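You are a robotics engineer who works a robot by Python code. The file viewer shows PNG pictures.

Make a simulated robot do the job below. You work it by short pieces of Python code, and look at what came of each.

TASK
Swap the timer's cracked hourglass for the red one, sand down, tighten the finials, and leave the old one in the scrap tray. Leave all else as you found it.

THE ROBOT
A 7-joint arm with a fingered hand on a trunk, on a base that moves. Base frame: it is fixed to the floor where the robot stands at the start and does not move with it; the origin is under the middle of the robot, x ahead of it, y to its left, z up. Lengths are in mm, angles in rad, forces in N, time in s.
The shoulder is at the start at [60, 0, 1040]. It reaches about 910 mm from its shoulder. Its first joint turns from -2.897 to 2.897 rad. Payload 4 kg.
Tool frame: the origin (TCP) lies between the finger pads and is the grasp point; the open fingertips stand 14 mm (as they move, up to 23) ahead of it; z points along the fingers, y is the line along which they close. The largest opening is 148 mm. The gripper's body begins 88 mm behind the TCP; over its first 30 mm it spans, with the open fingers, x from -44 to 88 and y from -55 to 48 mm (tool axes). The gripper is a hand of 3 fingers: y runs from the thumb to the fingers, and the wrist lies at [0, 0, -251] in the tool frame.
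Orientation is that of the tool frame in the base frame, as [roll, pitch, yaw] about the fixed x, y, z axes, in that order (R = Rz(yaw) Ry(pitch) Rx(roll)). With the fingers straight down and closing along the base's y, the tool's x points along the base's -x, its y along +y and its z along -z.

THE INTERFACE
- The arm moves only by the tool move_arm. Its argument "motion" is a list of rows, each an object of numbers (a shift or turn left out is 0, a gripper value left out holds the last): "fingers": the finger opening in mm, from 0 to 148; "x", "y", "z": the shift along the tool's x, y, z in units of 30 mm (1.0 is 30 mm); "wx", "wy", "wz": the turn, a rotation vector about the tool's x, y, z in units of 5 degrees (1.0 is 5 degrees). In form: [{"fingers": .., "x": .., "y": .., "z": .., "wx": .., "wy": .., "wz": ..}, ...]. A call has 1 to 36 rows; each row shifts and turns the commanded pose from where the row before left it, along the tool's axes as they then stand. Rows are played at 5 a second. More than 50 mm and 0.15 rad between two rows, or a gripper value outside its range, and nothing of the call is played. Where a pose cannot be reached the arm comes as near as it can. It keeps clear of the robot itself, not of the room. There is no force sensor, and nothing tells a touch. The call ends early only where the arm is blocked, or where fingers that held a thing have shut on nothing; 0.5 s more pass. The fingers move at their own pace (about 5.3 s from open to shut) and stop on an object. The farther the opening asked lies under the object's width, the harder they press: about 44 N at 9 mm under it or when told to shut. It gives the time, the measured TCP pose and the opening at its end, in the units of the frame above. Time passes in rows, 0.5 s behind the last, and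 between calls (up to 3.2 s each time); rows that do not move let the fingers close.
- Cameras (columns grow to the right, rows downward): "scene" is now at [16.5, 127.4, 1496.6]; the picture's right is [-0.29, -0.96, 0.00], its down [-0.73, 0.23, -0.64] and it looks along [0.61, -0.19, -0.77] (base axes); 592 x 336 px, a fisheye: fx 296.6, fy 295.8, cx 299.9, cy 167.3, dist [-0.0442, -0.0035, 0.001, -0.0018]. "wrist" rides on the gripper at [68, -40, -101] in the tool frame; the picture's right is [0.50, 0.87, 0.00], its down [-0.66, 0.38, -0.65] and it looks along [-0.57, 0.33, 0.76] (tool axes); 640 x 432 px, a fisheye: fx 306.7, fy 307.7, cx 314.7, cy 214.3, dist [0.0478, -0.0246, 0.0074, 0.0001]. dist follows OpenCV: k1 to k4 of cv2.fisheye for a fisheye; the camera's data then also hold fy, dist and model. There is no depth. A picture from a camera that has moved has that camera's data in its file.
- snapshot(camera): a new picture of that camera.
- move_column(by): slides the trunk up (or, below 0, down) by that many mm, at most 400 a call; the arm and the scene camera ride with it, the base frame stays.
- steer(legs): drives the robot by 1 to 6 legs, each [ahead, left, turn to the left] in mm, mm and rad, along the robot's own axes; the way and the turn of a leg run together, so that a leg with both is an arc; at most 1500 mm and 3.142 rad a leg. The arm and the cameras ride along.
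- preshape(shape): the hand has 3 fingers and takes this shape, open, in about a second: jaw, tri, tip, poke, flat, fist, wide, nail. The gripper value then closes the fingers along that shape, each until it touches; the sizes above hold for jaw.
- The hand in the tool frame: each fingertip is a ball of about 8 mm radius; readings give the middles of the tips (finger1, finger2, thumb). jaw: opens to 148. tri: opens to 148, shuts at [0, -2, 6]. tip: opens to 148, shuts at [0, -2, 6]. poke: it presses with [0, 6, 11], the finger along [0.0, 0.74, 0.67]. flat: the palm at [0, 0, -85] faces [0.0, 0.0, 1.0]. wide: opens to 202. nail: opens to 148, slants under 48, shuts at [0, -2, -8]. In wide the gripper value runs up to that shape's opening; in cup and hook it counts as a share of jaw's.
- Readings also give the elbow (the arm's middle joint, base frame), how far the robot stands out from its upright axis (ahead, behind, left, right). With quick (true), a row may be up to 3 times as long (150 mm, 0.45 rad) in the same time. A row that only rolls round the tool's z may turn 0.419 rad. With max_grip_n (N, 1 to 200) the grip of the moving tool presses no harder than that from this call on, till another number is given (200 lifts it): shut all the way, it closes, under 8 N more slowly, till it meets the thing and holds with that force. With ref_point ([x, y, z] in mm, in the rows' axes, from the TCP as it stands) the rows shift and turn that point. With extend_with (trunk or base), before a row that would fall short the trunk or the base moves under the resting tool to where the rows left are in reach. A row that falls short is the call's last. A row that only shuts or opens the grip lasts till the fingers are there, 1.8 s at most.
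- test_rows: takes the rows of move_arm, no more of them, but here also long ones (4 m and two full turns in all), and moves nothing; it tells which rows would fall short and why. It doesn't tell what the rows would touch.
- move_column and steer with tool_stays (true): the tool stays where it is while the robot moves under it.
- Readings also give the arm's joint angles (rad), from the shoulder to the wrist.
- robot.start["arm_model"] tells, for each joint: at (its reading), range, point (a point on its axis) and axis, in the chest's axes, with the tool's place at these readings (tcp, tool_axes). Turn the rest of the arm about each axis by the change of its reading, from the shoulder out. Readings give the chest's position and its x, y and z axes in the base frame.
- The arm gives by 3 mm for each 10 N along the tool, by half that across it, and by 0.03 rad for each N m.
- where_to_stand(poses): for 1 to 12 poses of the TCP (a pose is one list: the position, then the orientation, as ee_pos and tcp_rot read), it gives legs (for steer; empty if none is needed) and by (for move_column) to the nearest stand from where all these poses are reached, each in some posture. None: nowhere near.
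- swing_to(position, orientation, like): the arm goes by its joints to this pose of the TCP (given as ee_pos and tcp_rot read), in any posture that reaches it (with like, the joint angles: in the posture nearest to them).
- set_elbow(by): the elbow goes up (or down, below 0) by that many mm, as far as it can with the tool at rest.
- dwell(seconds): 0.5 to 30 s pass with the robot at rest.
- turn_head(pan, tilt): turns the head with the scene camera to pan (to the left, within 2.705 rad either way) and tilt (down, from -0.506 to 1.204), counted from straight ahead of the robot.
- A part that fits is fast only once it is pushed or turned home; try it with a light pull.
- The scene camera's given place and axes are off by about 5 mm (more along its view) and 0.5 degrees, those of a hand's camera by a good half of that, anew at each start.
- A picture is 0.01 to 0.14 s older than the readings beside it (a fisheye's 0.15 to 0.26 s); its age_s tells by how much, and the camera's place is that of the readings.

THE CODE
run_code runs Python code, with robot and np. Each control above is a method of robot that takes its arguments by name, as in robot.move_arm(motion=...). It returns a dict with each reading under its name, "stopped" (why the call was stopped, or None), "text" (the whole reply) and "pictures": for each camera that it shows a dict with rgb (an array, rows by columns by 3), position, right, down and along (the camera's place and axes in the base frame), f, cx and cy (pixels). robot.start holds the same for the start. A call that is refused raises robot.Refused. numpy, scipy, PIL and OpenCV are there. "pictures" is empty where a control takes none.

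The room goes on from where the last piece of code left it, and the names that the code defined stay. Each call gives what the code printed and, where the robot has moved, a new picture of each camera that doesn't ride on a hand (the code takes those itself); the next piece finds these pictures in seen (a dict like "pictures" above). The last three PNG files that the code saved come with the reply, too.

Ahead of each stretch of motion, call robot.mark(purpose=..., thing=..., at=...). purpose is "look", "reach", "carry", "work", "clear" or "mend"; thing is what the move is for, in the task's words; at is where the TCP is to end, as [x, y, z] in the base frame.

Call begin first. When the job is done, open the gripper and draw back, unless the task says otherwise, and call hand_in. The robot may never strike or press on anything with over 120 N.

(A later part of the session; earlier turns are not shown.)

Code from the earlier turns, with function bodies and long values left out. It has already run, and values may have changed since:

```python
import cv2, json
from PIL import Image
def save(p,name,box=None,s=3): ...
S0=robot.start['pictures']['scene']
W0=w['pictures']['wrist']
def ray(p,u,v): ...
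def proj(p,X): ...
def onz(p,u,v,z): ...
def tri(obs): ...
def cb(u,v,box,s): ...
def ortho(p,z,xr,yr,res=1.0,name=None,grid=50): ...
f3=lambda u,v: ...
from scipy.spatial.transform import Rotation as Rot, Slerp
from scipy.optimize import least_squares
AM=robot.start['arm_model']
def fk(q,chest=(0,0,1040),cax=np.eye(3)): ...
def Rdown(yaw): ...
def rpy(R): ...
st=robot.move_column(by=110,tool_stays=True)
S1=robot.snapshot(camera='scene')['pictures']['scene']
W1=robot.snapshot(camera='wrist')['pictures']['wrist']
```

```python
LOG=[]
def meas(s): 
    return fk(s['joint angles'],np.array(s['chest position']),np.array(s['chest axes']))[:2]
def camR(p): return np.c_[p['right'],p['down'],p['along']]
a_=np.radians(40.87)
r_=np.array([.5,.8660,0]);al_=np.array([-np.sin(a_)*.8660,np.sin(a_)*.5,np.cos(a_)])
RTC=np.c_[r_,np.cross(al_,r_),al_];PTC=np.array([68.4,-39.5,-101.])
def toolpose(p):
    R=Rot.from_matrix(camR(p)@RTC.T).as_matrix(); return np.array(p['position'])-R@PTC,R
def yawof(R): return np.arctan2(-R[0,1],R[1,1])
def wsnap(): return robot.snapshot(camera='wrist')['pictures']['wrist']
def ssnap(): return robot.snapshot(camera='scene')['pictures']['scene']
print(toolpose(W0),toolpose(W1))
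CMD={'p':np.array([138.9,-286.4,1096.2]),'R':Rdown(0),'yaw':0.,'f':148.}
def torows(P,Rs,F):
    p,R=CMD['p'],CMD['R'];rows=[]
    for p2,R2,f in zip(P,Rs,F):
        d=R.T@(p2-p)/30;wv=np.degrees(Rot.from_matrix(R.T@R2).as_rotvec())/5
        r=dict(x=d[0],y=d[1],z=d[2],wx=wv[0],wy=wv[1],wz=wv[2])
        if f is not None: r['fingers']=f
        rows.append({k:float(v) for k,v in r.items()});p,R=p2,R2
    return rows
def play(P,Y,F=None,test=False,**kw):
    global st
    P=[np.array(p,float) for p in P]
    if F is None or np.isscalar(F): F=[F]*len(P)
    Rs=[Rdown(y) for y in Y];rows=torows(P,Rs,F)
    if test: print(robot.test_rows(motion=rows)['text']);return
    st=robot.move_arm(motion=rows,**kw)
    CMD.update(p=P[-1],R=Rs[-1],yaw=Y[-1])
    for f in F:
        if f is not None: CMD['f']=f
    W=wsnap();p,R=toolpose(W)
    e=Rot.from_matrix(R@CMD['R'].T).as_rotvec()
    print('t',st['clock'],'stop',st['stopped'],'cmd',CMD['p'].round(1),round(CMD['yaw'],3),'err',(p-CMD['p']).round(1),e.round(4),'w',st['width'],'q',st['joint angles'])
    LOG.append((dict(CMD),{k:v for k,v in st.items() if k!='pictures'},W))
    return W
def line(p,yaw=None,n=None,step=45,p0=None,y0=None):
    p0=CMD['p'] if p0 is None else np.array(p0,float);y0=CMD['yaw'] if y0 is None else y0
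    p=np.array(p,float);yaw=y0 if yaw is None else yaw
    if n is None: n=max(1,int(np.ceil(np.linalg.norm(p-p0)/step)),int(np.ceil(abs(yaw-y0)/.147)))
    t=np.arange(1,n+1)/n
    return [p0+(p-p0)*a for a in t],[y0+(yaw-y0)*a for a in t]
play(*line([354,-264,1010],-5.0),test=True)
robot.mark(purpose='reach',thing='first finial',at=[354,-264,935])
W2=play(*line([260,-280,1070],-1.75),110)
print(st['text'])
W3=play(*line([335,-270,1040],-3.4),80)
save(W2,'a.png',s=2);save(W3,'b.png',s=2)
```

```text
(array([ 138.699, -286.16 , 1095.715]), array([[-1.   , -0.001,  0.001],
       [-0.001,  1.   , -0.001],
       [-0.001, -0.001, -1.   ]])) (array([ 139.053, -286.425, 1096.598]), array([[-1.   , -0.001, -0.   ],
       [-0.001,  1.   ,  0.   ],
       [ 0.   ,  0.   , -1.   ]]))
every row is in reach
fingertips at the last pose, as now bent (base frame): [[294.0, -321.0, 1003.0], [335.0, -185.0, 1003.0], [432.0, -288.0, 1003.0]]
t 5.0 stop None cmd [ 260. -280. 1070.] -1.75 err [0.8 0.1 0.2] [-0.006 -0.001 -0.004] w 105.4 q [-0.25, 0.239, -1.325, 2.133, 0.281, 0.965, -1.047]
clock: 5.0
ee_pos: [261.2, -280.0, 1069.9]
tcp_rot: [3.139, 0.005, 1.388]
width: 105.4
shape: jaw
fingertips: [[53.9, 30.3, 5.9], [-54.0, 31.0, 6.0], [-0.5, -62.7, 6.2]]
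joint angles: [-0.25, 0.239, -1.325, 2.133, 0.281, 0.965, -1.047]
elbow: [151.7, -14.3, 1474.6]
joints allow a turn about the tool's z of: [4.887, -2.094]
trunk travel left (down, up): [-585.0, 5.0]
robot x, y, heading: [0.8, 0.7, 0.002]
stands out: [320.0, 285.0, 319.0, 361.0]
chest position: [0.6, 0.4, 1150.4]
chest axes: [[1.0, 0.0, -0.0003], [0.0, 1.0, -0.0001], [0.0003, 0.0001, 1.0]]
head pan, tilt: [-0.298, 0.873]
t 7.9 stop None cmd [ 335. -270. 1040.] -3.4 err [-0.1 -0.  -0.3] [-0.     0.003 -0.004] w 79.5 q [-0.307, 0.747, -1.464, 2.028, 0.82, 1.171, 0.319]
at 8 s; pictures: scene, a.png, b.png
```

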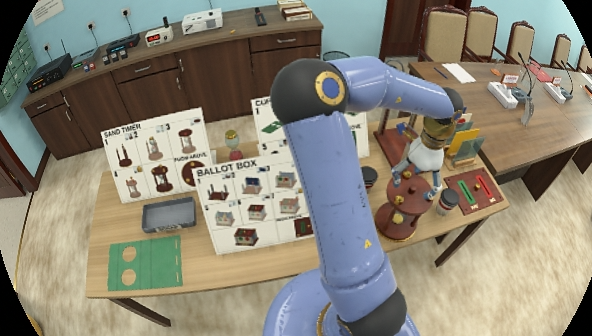

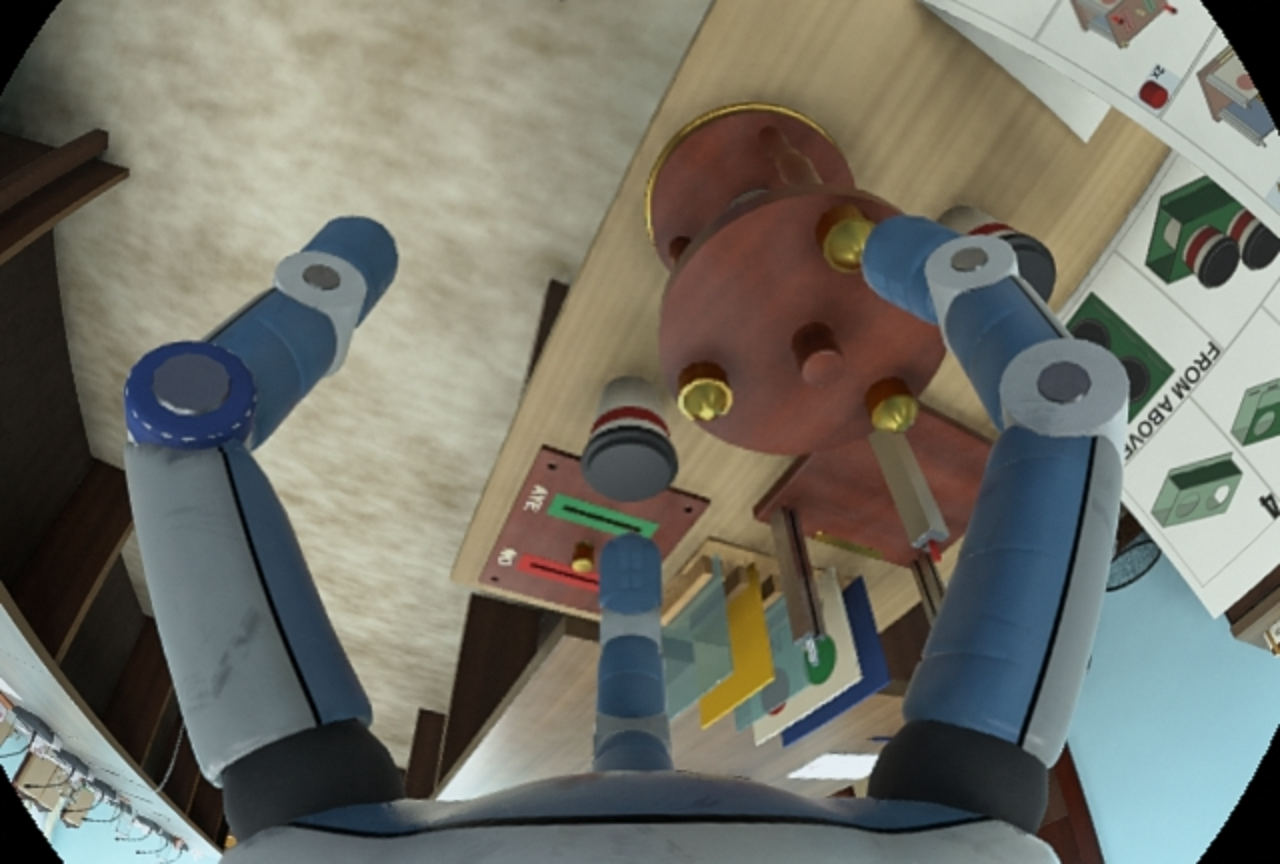

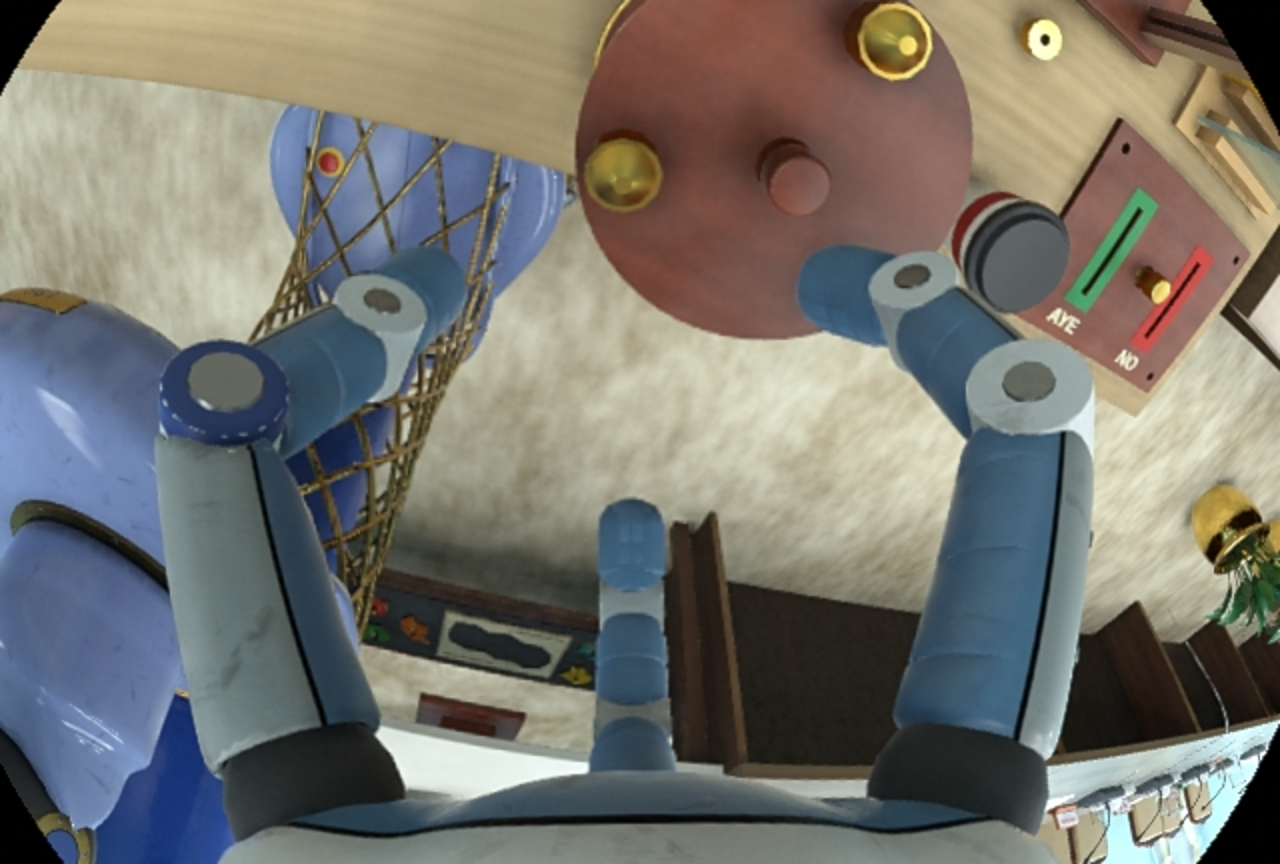

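```python
S3=ssnap()
W4=play(*line([350,-264,1015],-4.65),55)
S4=ssnap()
W5=play(*line([354,-262,990],-5.85),36)
S5=ssnap()
print(st['text'])
save(W4,'a.png',s=2);save(W5,'b.png',s=2);save(S5,'c.png',(350,110,490,250),8)
```

```text
t 10.1 stop None cmd [ 350. -264. 1015.] -4.65 err [ 0.8 -0.9 -0.6] [-0.003  0.002  0.   ] w 55.2 q [-0.319, 1.018, -1.559, 2.037, 1.07, 1.321, 1.431]
t 12.3 stop None cmd [ 354. -262.  990.] -5.85 err [-0.  -0.2 -1.4] [-0.002  0.004 -0.004] w 36.1 q [-0.311, 1.223, -1.62, 2.051, 1.236, 1.452, 2.557]
clock: 12.3
ee_pos: [354.2, -261.9, 989.2]
tcp_rot: [3.14, -0.005, -2.713]
width: 36.1
shape: jaw
fingertips: [[21.7, 13.0, 5.9], [-21.5, 13.3, 6.3], [0.5, -26.2, 6.2]]
joint angles: [-0.311, 1.223, -1.62, 2.051, 1.236, 1.452, 2.557]
elbow: [371.3, 61.1, 1266.4]
joints allow a turn about the tool's z of: [0.524, -6.283]
trunk travel left (down, up): [-585.0, 5.0]
robot x, y, heading: [0.8, 0.7, 0.002]
stands out: [448.0, 285.0, 318.0, 353.0]
chest position: [-0.0, 0.5, 1150.0]
chest axes: [[1.0, 0.0, -0.0002], [0.0, 1.0, 0.0], [0.0002, 0.0, 1.0]]
head pan, tilt: [-0.298, 0.873]
at 12 s; pictures: scene, a.png, b.png, c.png
```

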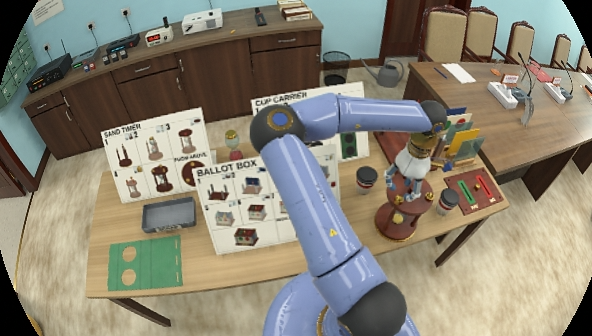

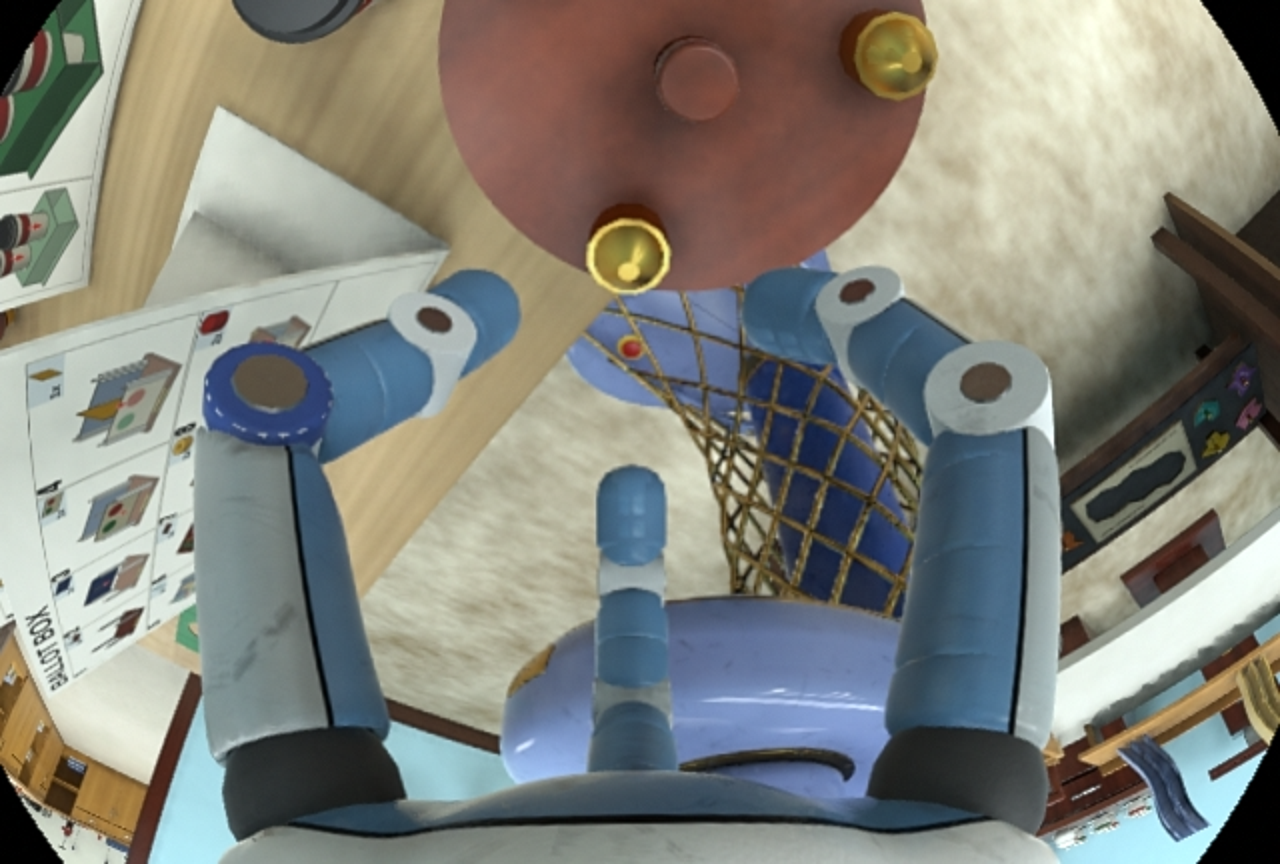

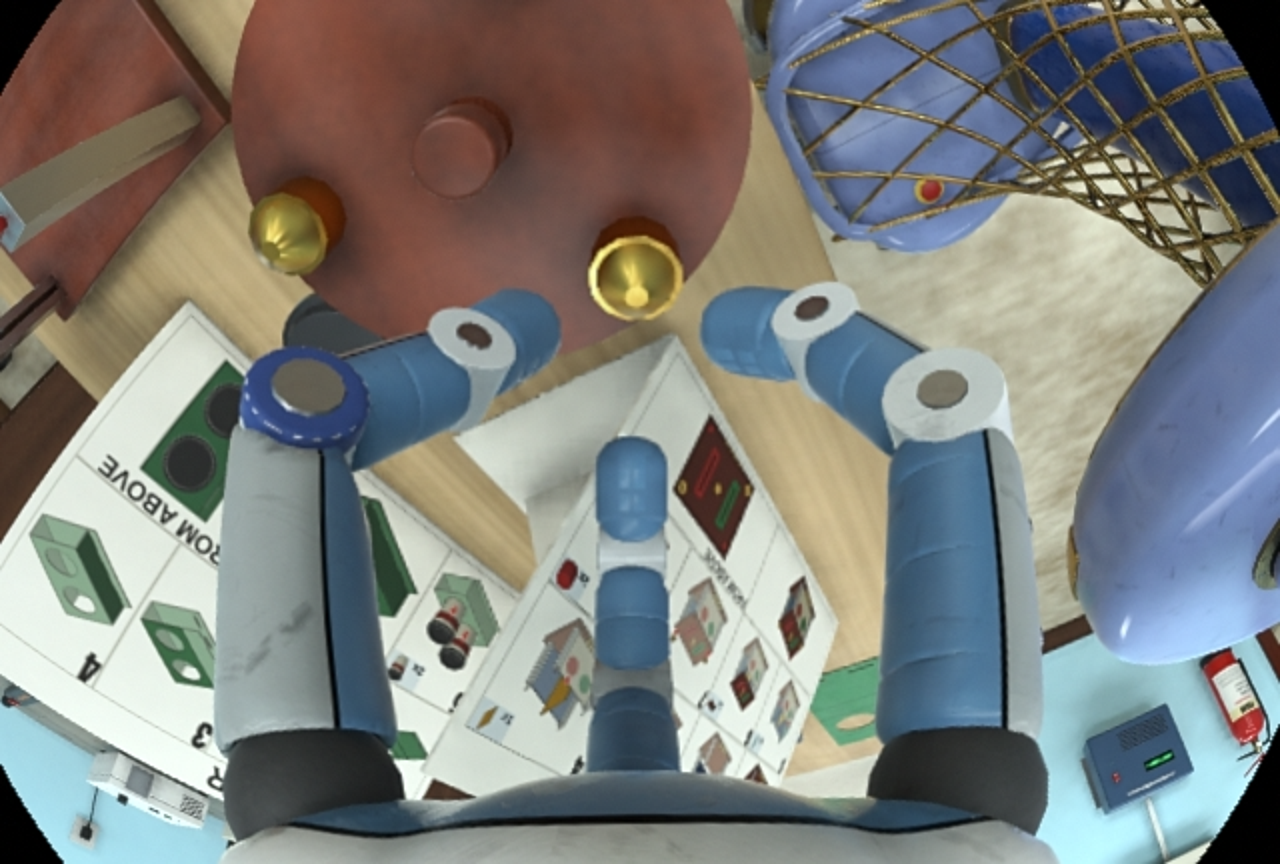

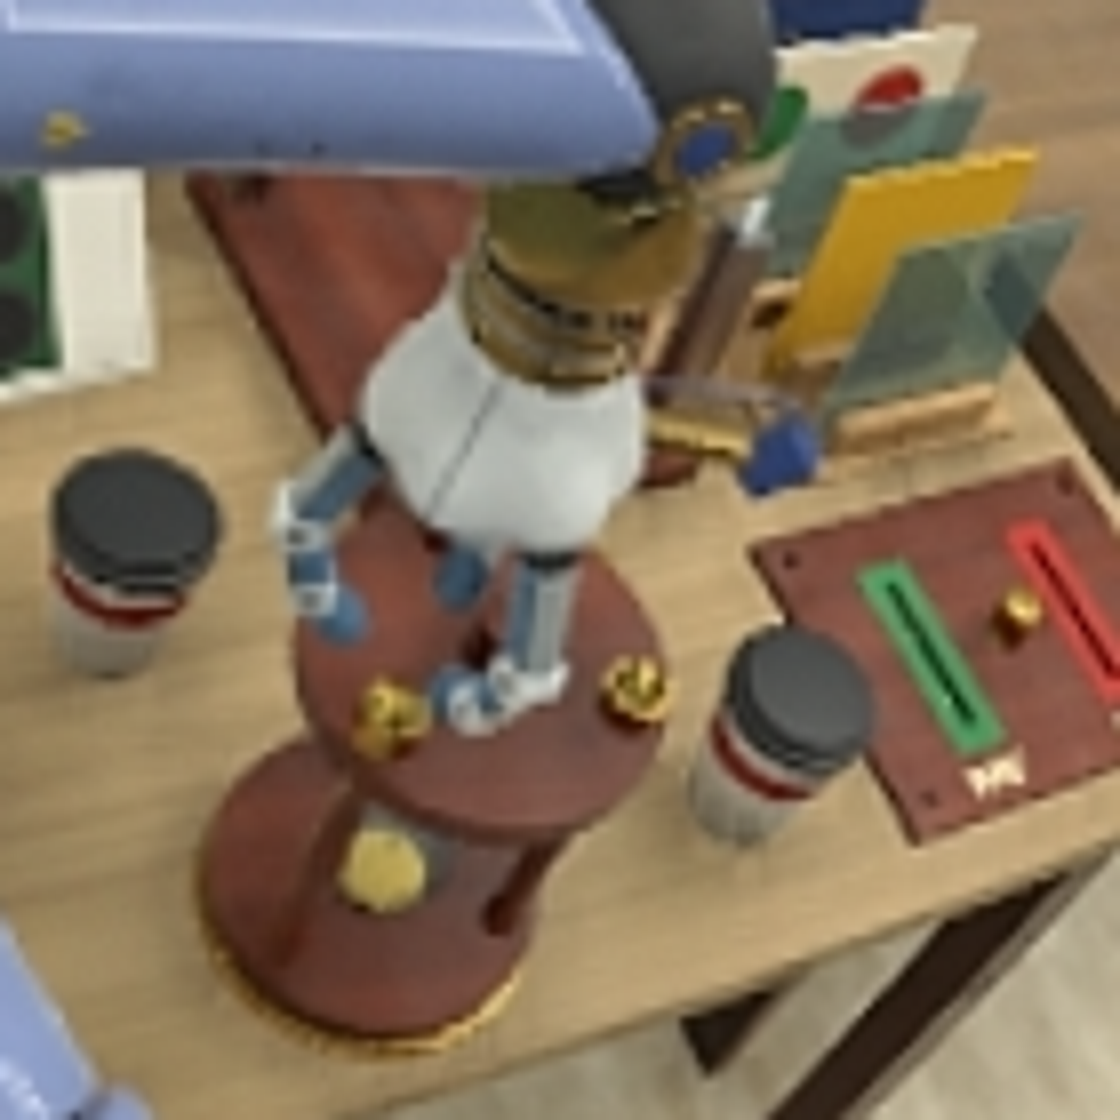

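```python
HE=np.zeros(6)
def cal(p,he=None):
    he=HE if he is None else he
    R=camR(p);q=dict(p);R2=R@Rot.from_rotvec(he[3:]).as_matrix()
    q.update(position=np.array(p['position'])+R@he[:3],right=R2[:,0],down=R2[:,1],along=R2[:,2]);return q
f2=lambda u,v:cb(u,v,(0,0),2)
OBS={'knob':[(W1,398,479),(W2,823,367),(W3,799,185),(W4,698,81),(W5,454,156)],
'A':[(W1,492,489),(W2,848,245),(W3,623,174),(W4,628,256),(W5,635,277)],
'At':[(W3,622,185),(W4,628,271),(W5,636,296)],
'B':[(W1,351,404),(W2,706,398),(W4,895,56)],
'C':[(W2,895,411),(W3,895,41),(W5,288,234)],
'h1':[(W1,175,124),(W2,552,466)],'h2':[(W1,149,265),(W2,688,510),(W3,1126,148)],
'cc':[(W1,634,427),(W4,449,246),(W5,673,334)],'cb':[(W1,542,530),(W2,1088,141),(W4,218,106),(W5,455,436)],'cl':[(W1,896,559),(W5,838,622)]}
names=list(OBS)
X0=np.array([tri([(p,*f2(u,v)) for p,u,v in OBS[n]])[0] for n in names])
def res(x):
    r=[]
    for i,n in enumerate(names):
        for p,u,v in OBS[n]: r+=list(proj(cal(p,x[:6]),x[6+3*i:9+3*i])[0]-f2(u,v))
    return np.r_[np.array(r)/.6,x[:3]/3,x[3:6]/.006]
sol=least_squares(res,np.r_[np.zeros(6),X0.ravel()],x_scale='jac')
HE=sol.x[:6];print(HE,np.std(sol.fun),np.sqrt(np.diag(np.linalg.inv(sol.jac.T@sol.jac)))[:12])
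PT={n:sol.x[6+3*i:9+3*i] for i,n in enumerate(names)}
for n in names: print(n,PT[n],X0[names.index(n)])
def circ(c,r,n=90):
    t=np.linspace(0,2*np.pi,n,endpoint=False);return np.array(c)+r*np.c_[np.cos(t),np.sin(t),0*t]
def sph(p,c,r,n=40):
    d=np.array(c)-p['position'];d/=np.linalg.norm(d);a=np.cross(d,[0.3,0.2,1]);a/=np.linalg.norm(a);b=np.cross(d,a)
    t=np.linspace(0,2*np.pi,n,endpoint=False);return np.array(c)+r*(np.outer(np.cos(t),a)+np.outer(np.sin(t),b))
def over(p,sets,name=None,box=None,s=3):
    box=box or (0,0,p['rgb'].shape[1],p['rgb'].shape[0])
    im=Image.fromarray(p['rgb']).crop(box);im=np.array(im.resize((int(im.width*s),int(im.height*s)),Image.BICUBIC))
    cols=[(0,255,0),(0,255,255),(255,0,255),(255,255,255),(255,60,60)]
    for i,X in enumerate(sets):
        for u,v in proj(p,X): cv2.circle(im,(int(round((u-box[0]+.5)*s-.5)),int(round((v-box[1]+.5)*s-.5))),1,cols[i%5],-1)
    if name: Image.fromarray(im).save(name)
    return im
def tips(W,s):
    p,R=toolpose(W);return np.array(s['fingertips'])@R.T+p
K=PT['knob']
sets=[circ(K,10,30),circ([K[0],K[1],920],74),circ(PT['A'],10,30),circ(PT['B'],10,30),circ(PT['C'],10,30)]
over(cal(W5),sets+[sph(cal(W5),c,8) for c in tips(W5,st)],'a.png',(100,0,450,290),4)
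over(cal(W1),sets+[circ([K[0],K[1],748],76)],'b.png',(120,90,320,290),5)
```

```text
[-0.163  1.463 -0.548  0.013  0.003 -0.008] 2.4275374521536457 [0.275 1.98  2.288 0.002 0.001 0.002 0.266 0.29  3.126 0.231 0.229 3.125]
knob [ 366.093 -319.951  944.809] [ 365.218 -319.822  948.673]
A [ 350.715 -264.115  938.482] [ 350.202 -264.828  941.696]
At [ 350.438 -263.41   948.487] [ 350.138 -263.689  951.202]
B [ 326.427 -360.973  940.628] [ 326.05  -360.536  943.131]
C [ 424.093 -335.539  935.312] [ 420.917 -334.757  941.826]
h1 [ 303.207 -615.717  753.507] [ 299.473 -608.048  764.737]
h2 [ 454.393 -628.171  746.244] [ 445.876 -620.353  760.646]
cc [ 408.59  -127.47   729.751] [ 407.144 -129.995  742.191]
cb [ 605.871 -141.864  726.347] [ 592.035 -149.803  747.33 ]
cl [466.371 358.75  685.262] [469.765 349.204 700.135]
at 12 s; pictures: a.png, b.png
```

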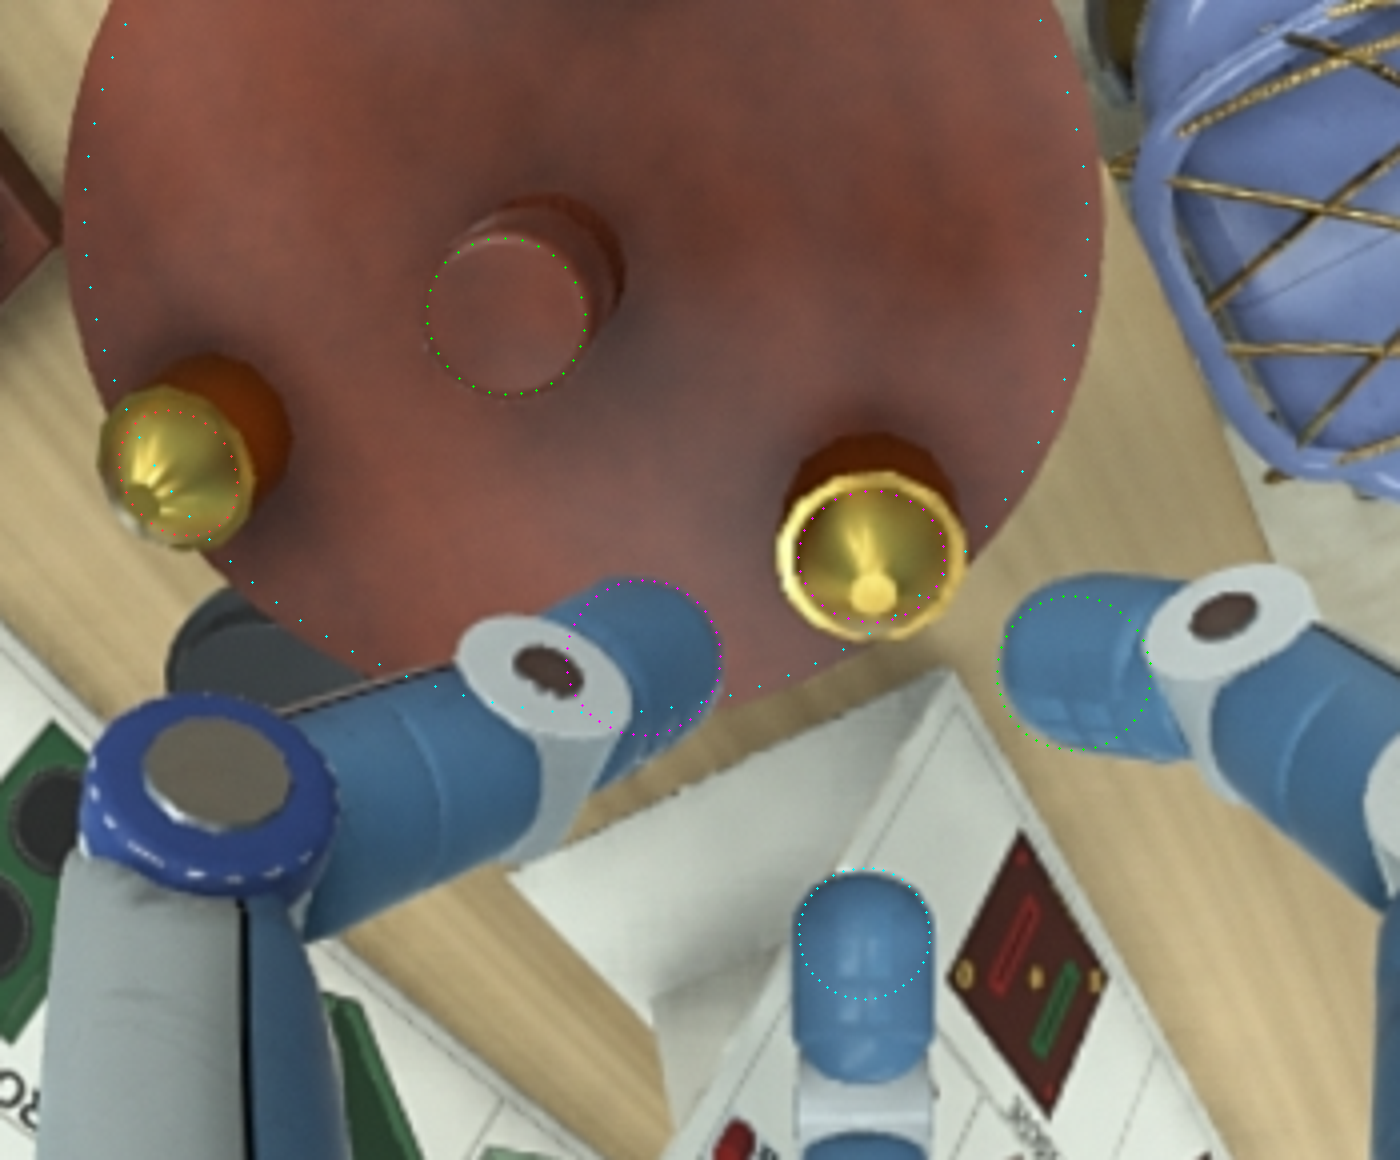

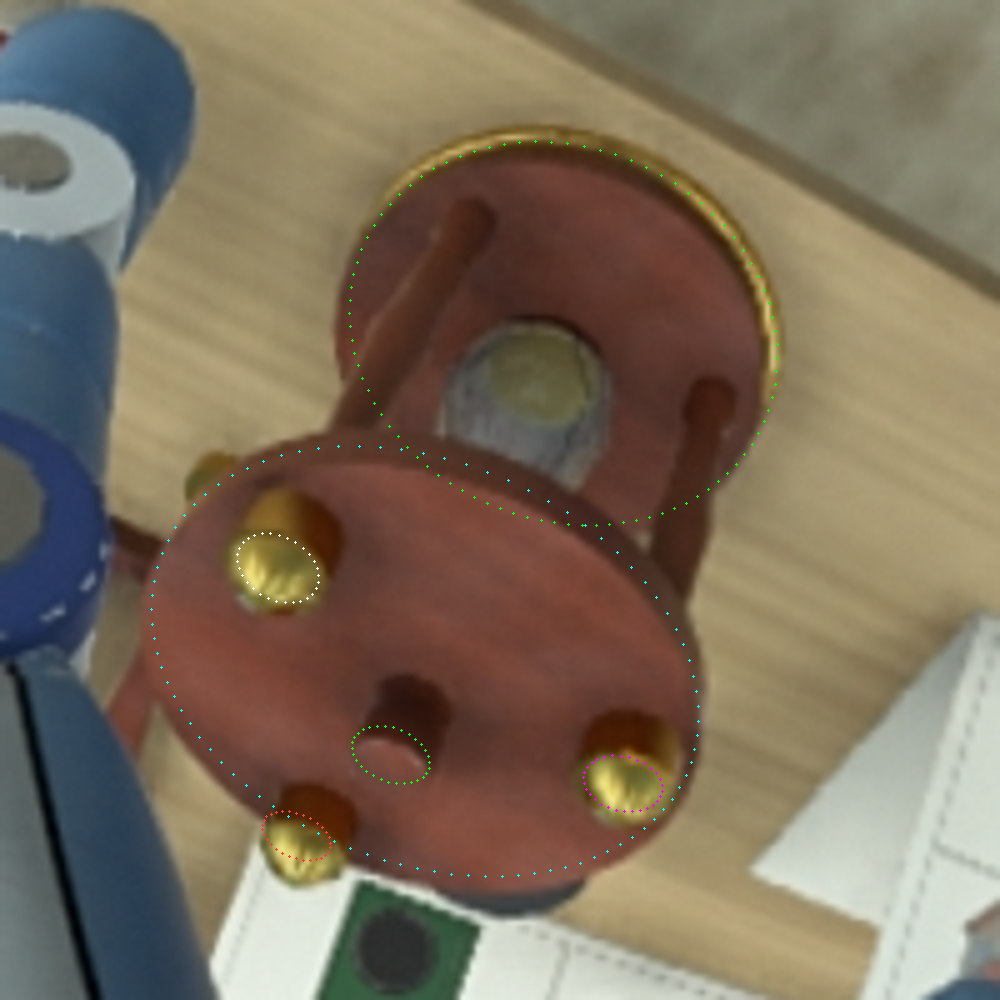

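```python
for c,s,W in LOG:
    out=[]
    for p,R in (toolpose(W),meas(s),(np.array(s['ee_pos']),Rot.from_euler('xyz',s['tcp_rot']).as_matrix()),fk(s['joint angles'],(0,0,1150))[:2]):
        out.append(np.r_[p-c['p'],1000*Rot.from_matrix(R@c['R'].T).as_rotvec()].round(1))
    print(np.array(out))
def camfrom(W,p,R):
    q=dict(W);Rc=R@RTC;q.update(position=p+R@PTC,right=Rc[:,0],down=Rc[:,1],along=Rc[:,2]);return q
s1={'joint angles':[-0.206,-0.463,-1.234,2.232,-0.485,1.122,-2.339],'ee_pos':[138.1,-286.1,1094.9],'tcp_rot':[3.141,-0.001,-3.141]}
ALL=[({'p':np.array([138.9,-286.4,1096.2]),'R':Rdown(0)},s1,W1)]+LOG
OBS.pop('cl');names=list(OBS);X0=X0[:len(names)]
for mode in ('cam','fk','cmd','ee'):
    M={}
    for c,s,W in ALL:
        M[id(W)]={'cam':W,'fk':camfrom(W,*fk(s['joint angles'],(0,0,1150))[:2]),'cmd':camfrom(W,c['p'],c['R']),'ee':camfrom(W,np.array(s['ee_pos']),Rot.from_euler('xyz',s['tcp_rot']).as_matrix())}[mode]
    def res(x):
        r=[]
        for i,n in enumerate(names):
            for p,u,v in OBS[n]: r+=list(proj(cal(M[id(p)],x[:6]),x[6+3*i:9+3*i])[0]-f2(u,v))
        return np.r_[np.array(r)/.6,x[:3]/3,x[3:6]/.006]
    sol=least_squares(res,np.r_[np.zeros(6),X0.ravel()],x_scale='jac')
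    print(mode,sol.x[:6],np.std(sol.fun));print(dict(zip(names,sol.x[6:].reshape(-1,3).round(1).tolist())))
```

```text
[[ 0.8  0.1  0.2 -6.3 -0.7 -3.7]
 [-0.   0.5  0.4 -3.5  0.4 -4.1]
 [ 1.2  0.  -0.1 -5.4 -1.7 -3.6]
 [-0.6  0.1  0.1 -3.4  0.1 -4.1]]
[[-0.1 -0.  -0.3 -0.2  2.7 -4.3]
 [-0.1 -0.2  1.2 -0.3  2.9 -4.5]
 [-1.5 -1.4  0.5 -0.3  5.2 -4.6]
 [-0.3 -0.5  0.9 -0.3  2.9 -4.5]]
[[ 0.8 -0.9 -0.6 -2.6  1.5  0.1]
 [-0.9 -0.2 -0.9 -2.   1.3 -2.8]
 [ 0.9  0.4 -1.6 -1.1  1.5 -2.6]
 [-0.2 -0.8 -1.4 -2.   1.3 -2.8]]
[[-0.  -0.2 -1.4 -2.   3.7 -3.6]
 [ 0.2 -0.1  0.  -1.5  3.4 -6.6]
 [ 0.2  0.1 -0.8 -0.6  5.2 -4.6]
 [ 0.3 -0.6  0.1 -1.5  3.2 -6.6]]
cam [-0.091  1.512 -0.517  0.013  0.002 -0.008] 2.4367616940340797
{'knob': [366.1, -320.0, 944.8], 'A': [350.7, -264.1, 938.5], 'At': [350.4, -263.4, 948.5], 'B': [326.4, -361.0, 940.6], 'C': [424.1, -335.6, 935.3], 'h1': [303.1, -615.9, 753.3], 'h2': [454.4, -628.4, 746.0], 'cc': [408.7, -127.5, 729.5], 'cb': [606.2, -141.8, 726.0]}
fk [ 0.336 -0.629 -0.793  0.006 -0.001 -0.002] 2.1443813781279384
{'knob': [365.4, -320.8, 944.4], 'A': [350.5, -264.7, 938.0], 'At': [350.4, -264.2, 948.6], 'B': [325.1, -361.2, 939.9], 'C': [423.9, -337.1, 934.5], 'h1': [299.2, -611.6, 757.7], 'h2': [450.2, -627.2, 749.5], 'cc': [408.5, -130.2, 735.4], 'cb': [602.2, -146.2, 732.3]}
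cmd [-0.231 -0.504 -0.437  0.005  0.003 -0.006] 2.2084271102016757
{'knob': [366.0, -319.5, 945.0], 'A': [350.6, -263.7, 938.7], 'At': [350.4, -263.2, 949.1], 'B': [325.9, -360.0, 940.6], 'C': [424.6, -335.2, 935.1], 'h1': [303.8, -614.3, 753.0], 'h2': [454.8, -627.2, 746.9], 'cc': [407.5, -128.1, 736.7], 'cb': [601.0, -142.4, 734.0]}
ee [ 0.401 -0.191 -2.674  0.008 -0.    -0.009] 2.559888379686177
{'knob': [366.4, -320.8, 943.4], 'A': [350.8, -264.2, 937.2], 'At': [350.5, -263.8, 947.7], 'B': [326.8, -361.5, 938.4], 'C': [424.4, -336.7, 934.8], 'h1': [302.9, -618.6, 751.2], 'h2': [452.9, -628.6, 747.0], 'cc': [410.2, -125.5, 727.0], 'cb': [608.5, -141.0, 724.8]}
at 12 s; pictures: none, as the robot has not moved
```

```python
r=robot.snapshot(camera='wrist');print(r.keys(),r['text'])
W5b=r['pictures']['wrist'];W5c=wsnap()
for W in (W5,W5b,W5c): 
    p,R=toolpose(W);print(p,Rot.from_matrix(R@CMD['R'].T).as_rotvec()*1000,W['age_s'])
def gray(W): return cv2.cvtColor(W['rgb'],cv2.COLOR_RGB2GRAY)
def flow(Wa,Wb,pts,win=21):
    a=np.array(pts,np.float32).reshape(-1,1,2)
    b,s_,e=cv2.calcOpticalFlowPyrLK(gray(Wa),gray(Wb),a,None,winSize=(win,win),maxLevel=2)
    return (b-a).reshape(-1,2)
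pts=[f2(*q) for q in [(454,156),(635,277),(288,234),(673,334),(929,189),(715,490),(470,335),(810,308),(1150,760)]]
print(flow(W5,W5b,pts));print(flow(W5b,W5c,pts))
```

```text
dict_keys(['stopped', 'text', 'taken', 'pictures']) taken
[ 353.961 -262.202  988.604] [-2.     3.672 -3.583] 0.174
[ 353.961 -262.202  988.604] [-2.     3.672 -3.583] 0.174
[ 353.961 -262.202  988.604] [-2.     3.672 -3.583] 0.174
[[49.079 26.705]
 [ 0.086  0.667]
 [-0.276  0.101]
 [ 0.436 -0.072]
 [-0.042 -0.046]
 [ 0.035  0.02 ]
 [-0.087  0.006]
 [ 0.023  0.016]
 [-0.055  0.059]]
[[ 0.71   0.256]
 [ 0.005  0.04 ]
 [-0.022  0.016]
 [ 0.03  -0.   ]
 [-0.008  0.002]
 [ 0.01  -0.008]
 [-0.01   0.   ]
 [ 0.006 -0.001]
 [-0.014  0.007]]
at 12 s; pictures: none, as the robot has not moved
```

```python
from scipy.ndimage import map_coordinates, gaussian_filter
def bestpose(c,s,W):
    ps=[toolpose(W),(np.array(s['ee_pos']),Rot.from_euler('xyz',s['tcp_rot']).as_matrix()),fk(s['joint angles'],CHEST,CAX)[:2]]
    wt=np.array([1,.6,2.5]);wt/=wt.sum()
    return sum(w_*p for w_,(p,R) in zip(wt,ps)),Rot.from_matrix([R for p,R in ps]).mean(wt).as_matrix()
CHEST=np.array([0,0,1150.]);CAX=np.eye(3)
def edges(p,X,Xt,rng=3.,thr=4):
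    uv=proj(p,X);t=proj(p,Xt)-uv;t/=np.linalg.norm(t,axis=1)[:,None];n=np.c_[t[:,1],-t[:,0]]
    im=p['rgb'].astype(float);s=np.arange(-rng-1,rng+1.01,.25);out=[]
    for i in range(len(uv)):
        if not(4<uv[i,0]<im.shape[1]-5 and 4<uv[i,1]<im.shape[0]-5): continue
        pr=0
        for o in (-1,0,1):
            q=uv[i]+np.outer(s,n[i])+o*t[i]
            pr=pr+np.array([map_coordinates(im[:,:,k],[q[:,1],q[:,0]],order=1) for k in range(3)]).T/3
        g=np.linalg.norm(np.gradient(gaussian_filter(pr,(2,0)),axis=0),axis=1)*4
        j=np.argmax(g[4:-4])+4
        if g[j]<thr or j in(4,len(s)-5): continue
        d=.5*(g[j-1]-g[j+1])/(g[j-1]-2*g[j]+g[j+1])
        out.append(uv[i]+(s[j]+d*.25)*n[i])
    return np.array(out).reshape(-1,2)
def arc(c,r,a0=0,a1=2*np.pi,n=60,d=0):
    t=np.linspace(a0,a1,n,endpoint=False)+d;return np.array(c)+r*np.c_[np.cos(t),np.sin(t),0*t]
def cedges(p,c,r,side='all',n=60,half=1.3,**k):
    az=np.arctan2(*(np.array(c)-p['position'])[[1,0]])
    a0,a1={'all':(0,2*np.pi),'far':(az-half,az+half),'near':(az+np.pi-half,az+np.pi+half)}[side]
    return edges(p,arc(c,r,a0,a1,n),arc(c,r,a0,a1,n,.01),**k)
def cres(p,E,c,r):
    if len(E)==0: return np.zeros(0)
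    uv=proj(p,arc(c,r,n=240));t=np.roll(uv,-1,0)-np.roll(uv,1,0);t/=np.linalg.norm(t,axis=1)[:,None]
    j=np.argmin(((E[:,None]-uv[None])**2).sum(2),1);d=E-uv[j]
    return d[:,0]*t[j,1]-d[:,1]*t[j,0]
V=[camfrom(W,*bestpose(c,s,W)) for c,s,W in ALL];IDX={id(a[2]):i for i,a in enumerate(ALL)}
V[4]['rgb']=W5c['rgb']
def pert(W,d):
    p,R=toolpose(W);return camfrom(W,p+d[:3],Rot.from_rotvec(d[3:]).as_matrix()@R)
nP=len(names)
def res(x):
    cs=[cal(pert(V[i],x[6+3*nP+6*i:12+3*nP+6*i]),x[:6]) for i in range(5)];r=[]
    for i,n in enumerate(names):
        for p,u,v in OBS[n]: r+=list(proj(cs[IDX[id(p)]],x[6+3*i:9+3*i])[0]-f2(u,v))
    return np.r_[np.array(r)/.6,x[:3]/2,x[3:6]/.004,(x[6+3*nP:].reshape(-1,6)/[.6,.6,.6,.002,.002,.006]).ravel()]
sol=least_squares(res,np.r_[np.zeros(6),X0.ravel(),np.zeros(30)],x_scale='jac',loss='soft_l1')
x=sol.x;print(x[:6],np.std(sol.fun));print(dict(zip(names,x[6:6+3*nP].reshape(-1,3).round(1).tolist())));print(x[6+3*nP:].reshape(-1,6))
k=0
for n in names:
    m=len(OBS[n]);print(n,(sol.fun[k:k+2*m]*.6).round(1));k+=2*m
```

```text
[-0.463 -2.773 -1.902 -0.002  0.003 -0.003] 1.0598380910954575
{'knob': [366.7, -321.3, 943.0], 'A': [350.8, -264.6, 935.5], 'At': [350.7, -264.3, 946.4], 'B': [326.1, -362.8, 936.4], 'C': [424.2, -335.7, 936.0], 'h1': [300.2, -615.7, 753.0], 'h2': [451.1, -630.1, 748.5], 'cc': [405.5, -130.3, 739.3], 'cb': [596.4, -144.1, 737.7]}
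[[ 0.202  0.397 -0.007  0.     0.001 -0.01 ]
 [-2.934  0.132 -0.358  0.     0.002  0.007]
 [ 0.008 -0.394  0.098 -0.003  0.    -0.001]
 [ 0.421 -0.366 -0.146  0.    -0.001  0.006]
 [ 0.044  0.191  0.45   0.002 -0.001  0.032]]
knob [-0.1  1.4 -0.7 -0.6  0.  -0.  -0.1  0.1 -0.2 -0.1]
A [ 0.1  0.6  1.4 -1.   0.2  0.3  0.2 -0.4  0.1 -0.1]
At [ 0.2 -0.1  0.   0.1  0.1  0. ]
B [ 0.7  0.3 -0.6  0.2 -0.1 -0.2]
C [-0.5  0.6 -0.3 -0.2 -0.   0. ]
h1 [ 0.3 -0.1  0.1  0.5]
h2 [ 0.2 -0.3  0.9 -0.5  0.6  0.4]
cc [-0.6 -1.2 -0.1  0.2  0.1  0.3]
cb [-0.5 -1.1 -0.3 -0.  -0.2  0.   0.1  0.7]
at 12 s; pictures: none, as the robot has not moved
```

```python
st=robot.dwell(seconds=.5);print(st['text'])
W6=wsnap();p,R=toolpose(W6);print(p,Rot.from_matrix(R@CMD['R'].T).as_rotvec()*1000,W6['age_s'])
print(flow(W5,W6,pts))
```

```text
clock: 12.8
ee_pos: [354.1, -261.9, 989.3]
tcp_rot: [3.14, -0.005, -2.711]
width: 36.1
shape: jaw
fingertips: [[21.7, 13.0, 5.9], [-21.5, 13.3, 6.3], [0.5, -26.2, 6.2]]
joint angles: [-0.311, 1.222, -1.618, 2.051, 1.234, 1.452, 2.553]
elbow: [371.3, 61.1, 1266.4]
trunk travel left (down, up): [-585.0, 5.0]
robot x, y, heading: [0.8, 0.7, 0.002]
stands out: [448.0, 285.0, 318.0, 353.0]
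chest position: [-0.1, 0.5, 1150.0]
chest axes: [[1.0, 0.0, -0.0001], [0.0, 1.0, 0.0], [0.0001, 0.0, 1.0]]
head pan, tilt: [-0.298, 0.873]
[ 353.824 -262.155  988.836] [-1.791  3.268 -0.819] 0.185
[[43.149 37.18 ]
 [ 1.107  1.705]
 [ 0.472  7.674]
 [ 5.916 -0.159]
 [ 3.58  -5.774]
 [ 7.813 -1.072]
 [-0.145  0.003]
 [ 0.032  0.015]
 [13.403 -7.117]]
at 13 s; pictures: scene
```

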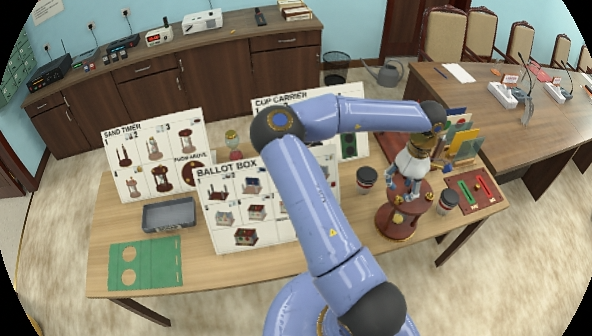

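```python
ALL=ALL[:5]+[(dict(CMD),st,W6)]
V=[camfrom(W,*bestpose(c,s,W)) for c,s,W in ALL];IDX={id(a[2]):i for i,a in enumerate(ALL)}
ys=[0,-1.75,-3.4,-4.65,-5.85]
VEL=[np.zeros(6)]+[np.r_[ALL[i][0]['p']-ALL[i-1][0]['p'],0,0,ys[i]-ys[i-1]]/np.ceil(abs(ys[i]-ys[i-1])/.147) for i in range(1,5)]+[np.zeros(6)]
OBS2={n:list(v) for n,v in OBS.items()}
for n in ('A','At','C','cc','cb'):
    u,v=[o for o in OBS[n] if o[0] is W5][0][1:];d=flow(W5,W6,[f2(u,v)],15)[0];OBS2[n].append((W6,u+2*d[0],v+2*d[1]))
def cams(x): return [cal(pert(V[i],x[6+7*i:12+7*i]-x[12+7*i]*VEL[i]),x[:6]) for i in range(6)]
EDG=[]
def geo(x):
    P=dict(zip(names,x[48:48+3*nP].reshape(-1,3)));g=x[48+3*nP:]
    return P,{'plate':(g[:3],g[3]),'A':(P['A'],g[4]),'B':(P['B'],g[4]),'C':(P['C'],g[4]),
      'Ab':(np.r_[P['A'][:2],g[2]],g[4]),'Bb':(np.r_[P['B'][:2],g[2]],g[4]),'Cb':(np.r_[P['C'][:2],g[2]],g[4]),'kb':(np.r_[P['knob'][:2],g[2]],g[5]),'base':(np.r_[g[:2],g[6]],g[7])}
def res(x):
    cs=cams(x);P,G=geo(x);r=[]
    for n in names:
        for p,u,v in OBS2[n]: r+=list((proj(cs[IDX[id(p)]],P[n])[0]-f2(u,v))/.6)
    for i,n,E in EDG: r+=list(cres(cs[i],E,*G[n])/1.0)
    d=x[6:48].reshape(6,7)-[0,0,0,0,0,0,.15]
    return np.r_[r,x[:3]/2,x[3:6]/.004,(d/[.5,.5,.5,.0012,.0012,.0015,.15]).ravel()]
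x=np.r_[np.zeros(48),X0.ravel(),366.8,-321,916,78,12.5,10,745,80]
x=least_squares(res,x,x_scale='jac',loss='soft_l1').x
for it in range(2):
    cs=cams(x);P,G=geo(x);EDG=[]
    for i in range(6):
        EDG.append((i,'plate',cedges(cs[i],*G['plate'],'far' if i<2 else 'all',rng=4-2*it)))
        for n in ('Ab','Bb','Cb','kb'): EDG.append((i,n,cedges(cs[i],*G[n],'near',n=8,half=.9,rng=2)))
        if i>=2: EDG.append((i,'A',cedges(cs[i],*G['A'],'far',n=14,half=1.5,rng=1.5)))
        if i<2: EDG.append((i,'base',cedges(cs[i],*G['base'],'near',n=20,half=1.0,rng=3-it)))
    sol=least_squares(res,x,x_scale='jac',loss='cauchy');x=sol.x
cs=cams(x);P,G=geo(x);print(x[:6],np.median(abs(sol.fun)));print(P);print(x[48+3*nP:]);print(x[6:48].reshape(6,7))
HE=x[:6].copy()
sets=[circ(*G[n],n=int(G[n][1]*2.5)) for n in G]+[circ(P['knob'],G['kb'][1],30)]
over(cs[5],sets+[sph(cs[5],c,8) for c in tips(pert(V[5],x[41:47]),st)],'a.png',(100,0,450,290),4)
over(cs[0],sets,'b.png',(120,90,320,290),5)
```

```text
[ 0.422 -0.478 -0.409  0.001 -0.001 -0.002] 0.32521953774543366
{'knob': array([ 366.203, -319.267,  948.739]), 'A': array([ 350.331, -263.931,  941.062]), 'At': array([ 349.935, -264.138,  951.509]), 'B': array([ 326.934, -360.19 ,  941.664]), 'C': array([ 421.989, -332.297,  941.859]), 'h1': array([ 305.611, -616.555,  752.356]), 'h2': array([ 453.654, -626.595,  752.312]), 'cc': array([ 402.07 , -130.38 ,  746.084]), 'cb': array([ 590.102, -141.589,  743.99 ])}
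[ 388.881 -329.745  916.019   38.756    2.323   46.171  798.431   56.944]
[[ 0.036  0.039 -0.14  -0.     0.     0.     0.15 ]
 [-0.871  0.029 -0.057 -0.     0.    -0.     0.174]
 [ 0.255 -0.268  0.113 -0.    -0.     0.     0.059]
 [-0.035  0.146  0.001  0.     0.     0.     0.161]
 [-0.303  0.155  0.172  0.008 -0.     0.     0.382]
 [ 0.351 -0.147 -0.078 -0.    -0.    -0.     0.15 ]]
at 13 s; pictures: a.png, b.png
```

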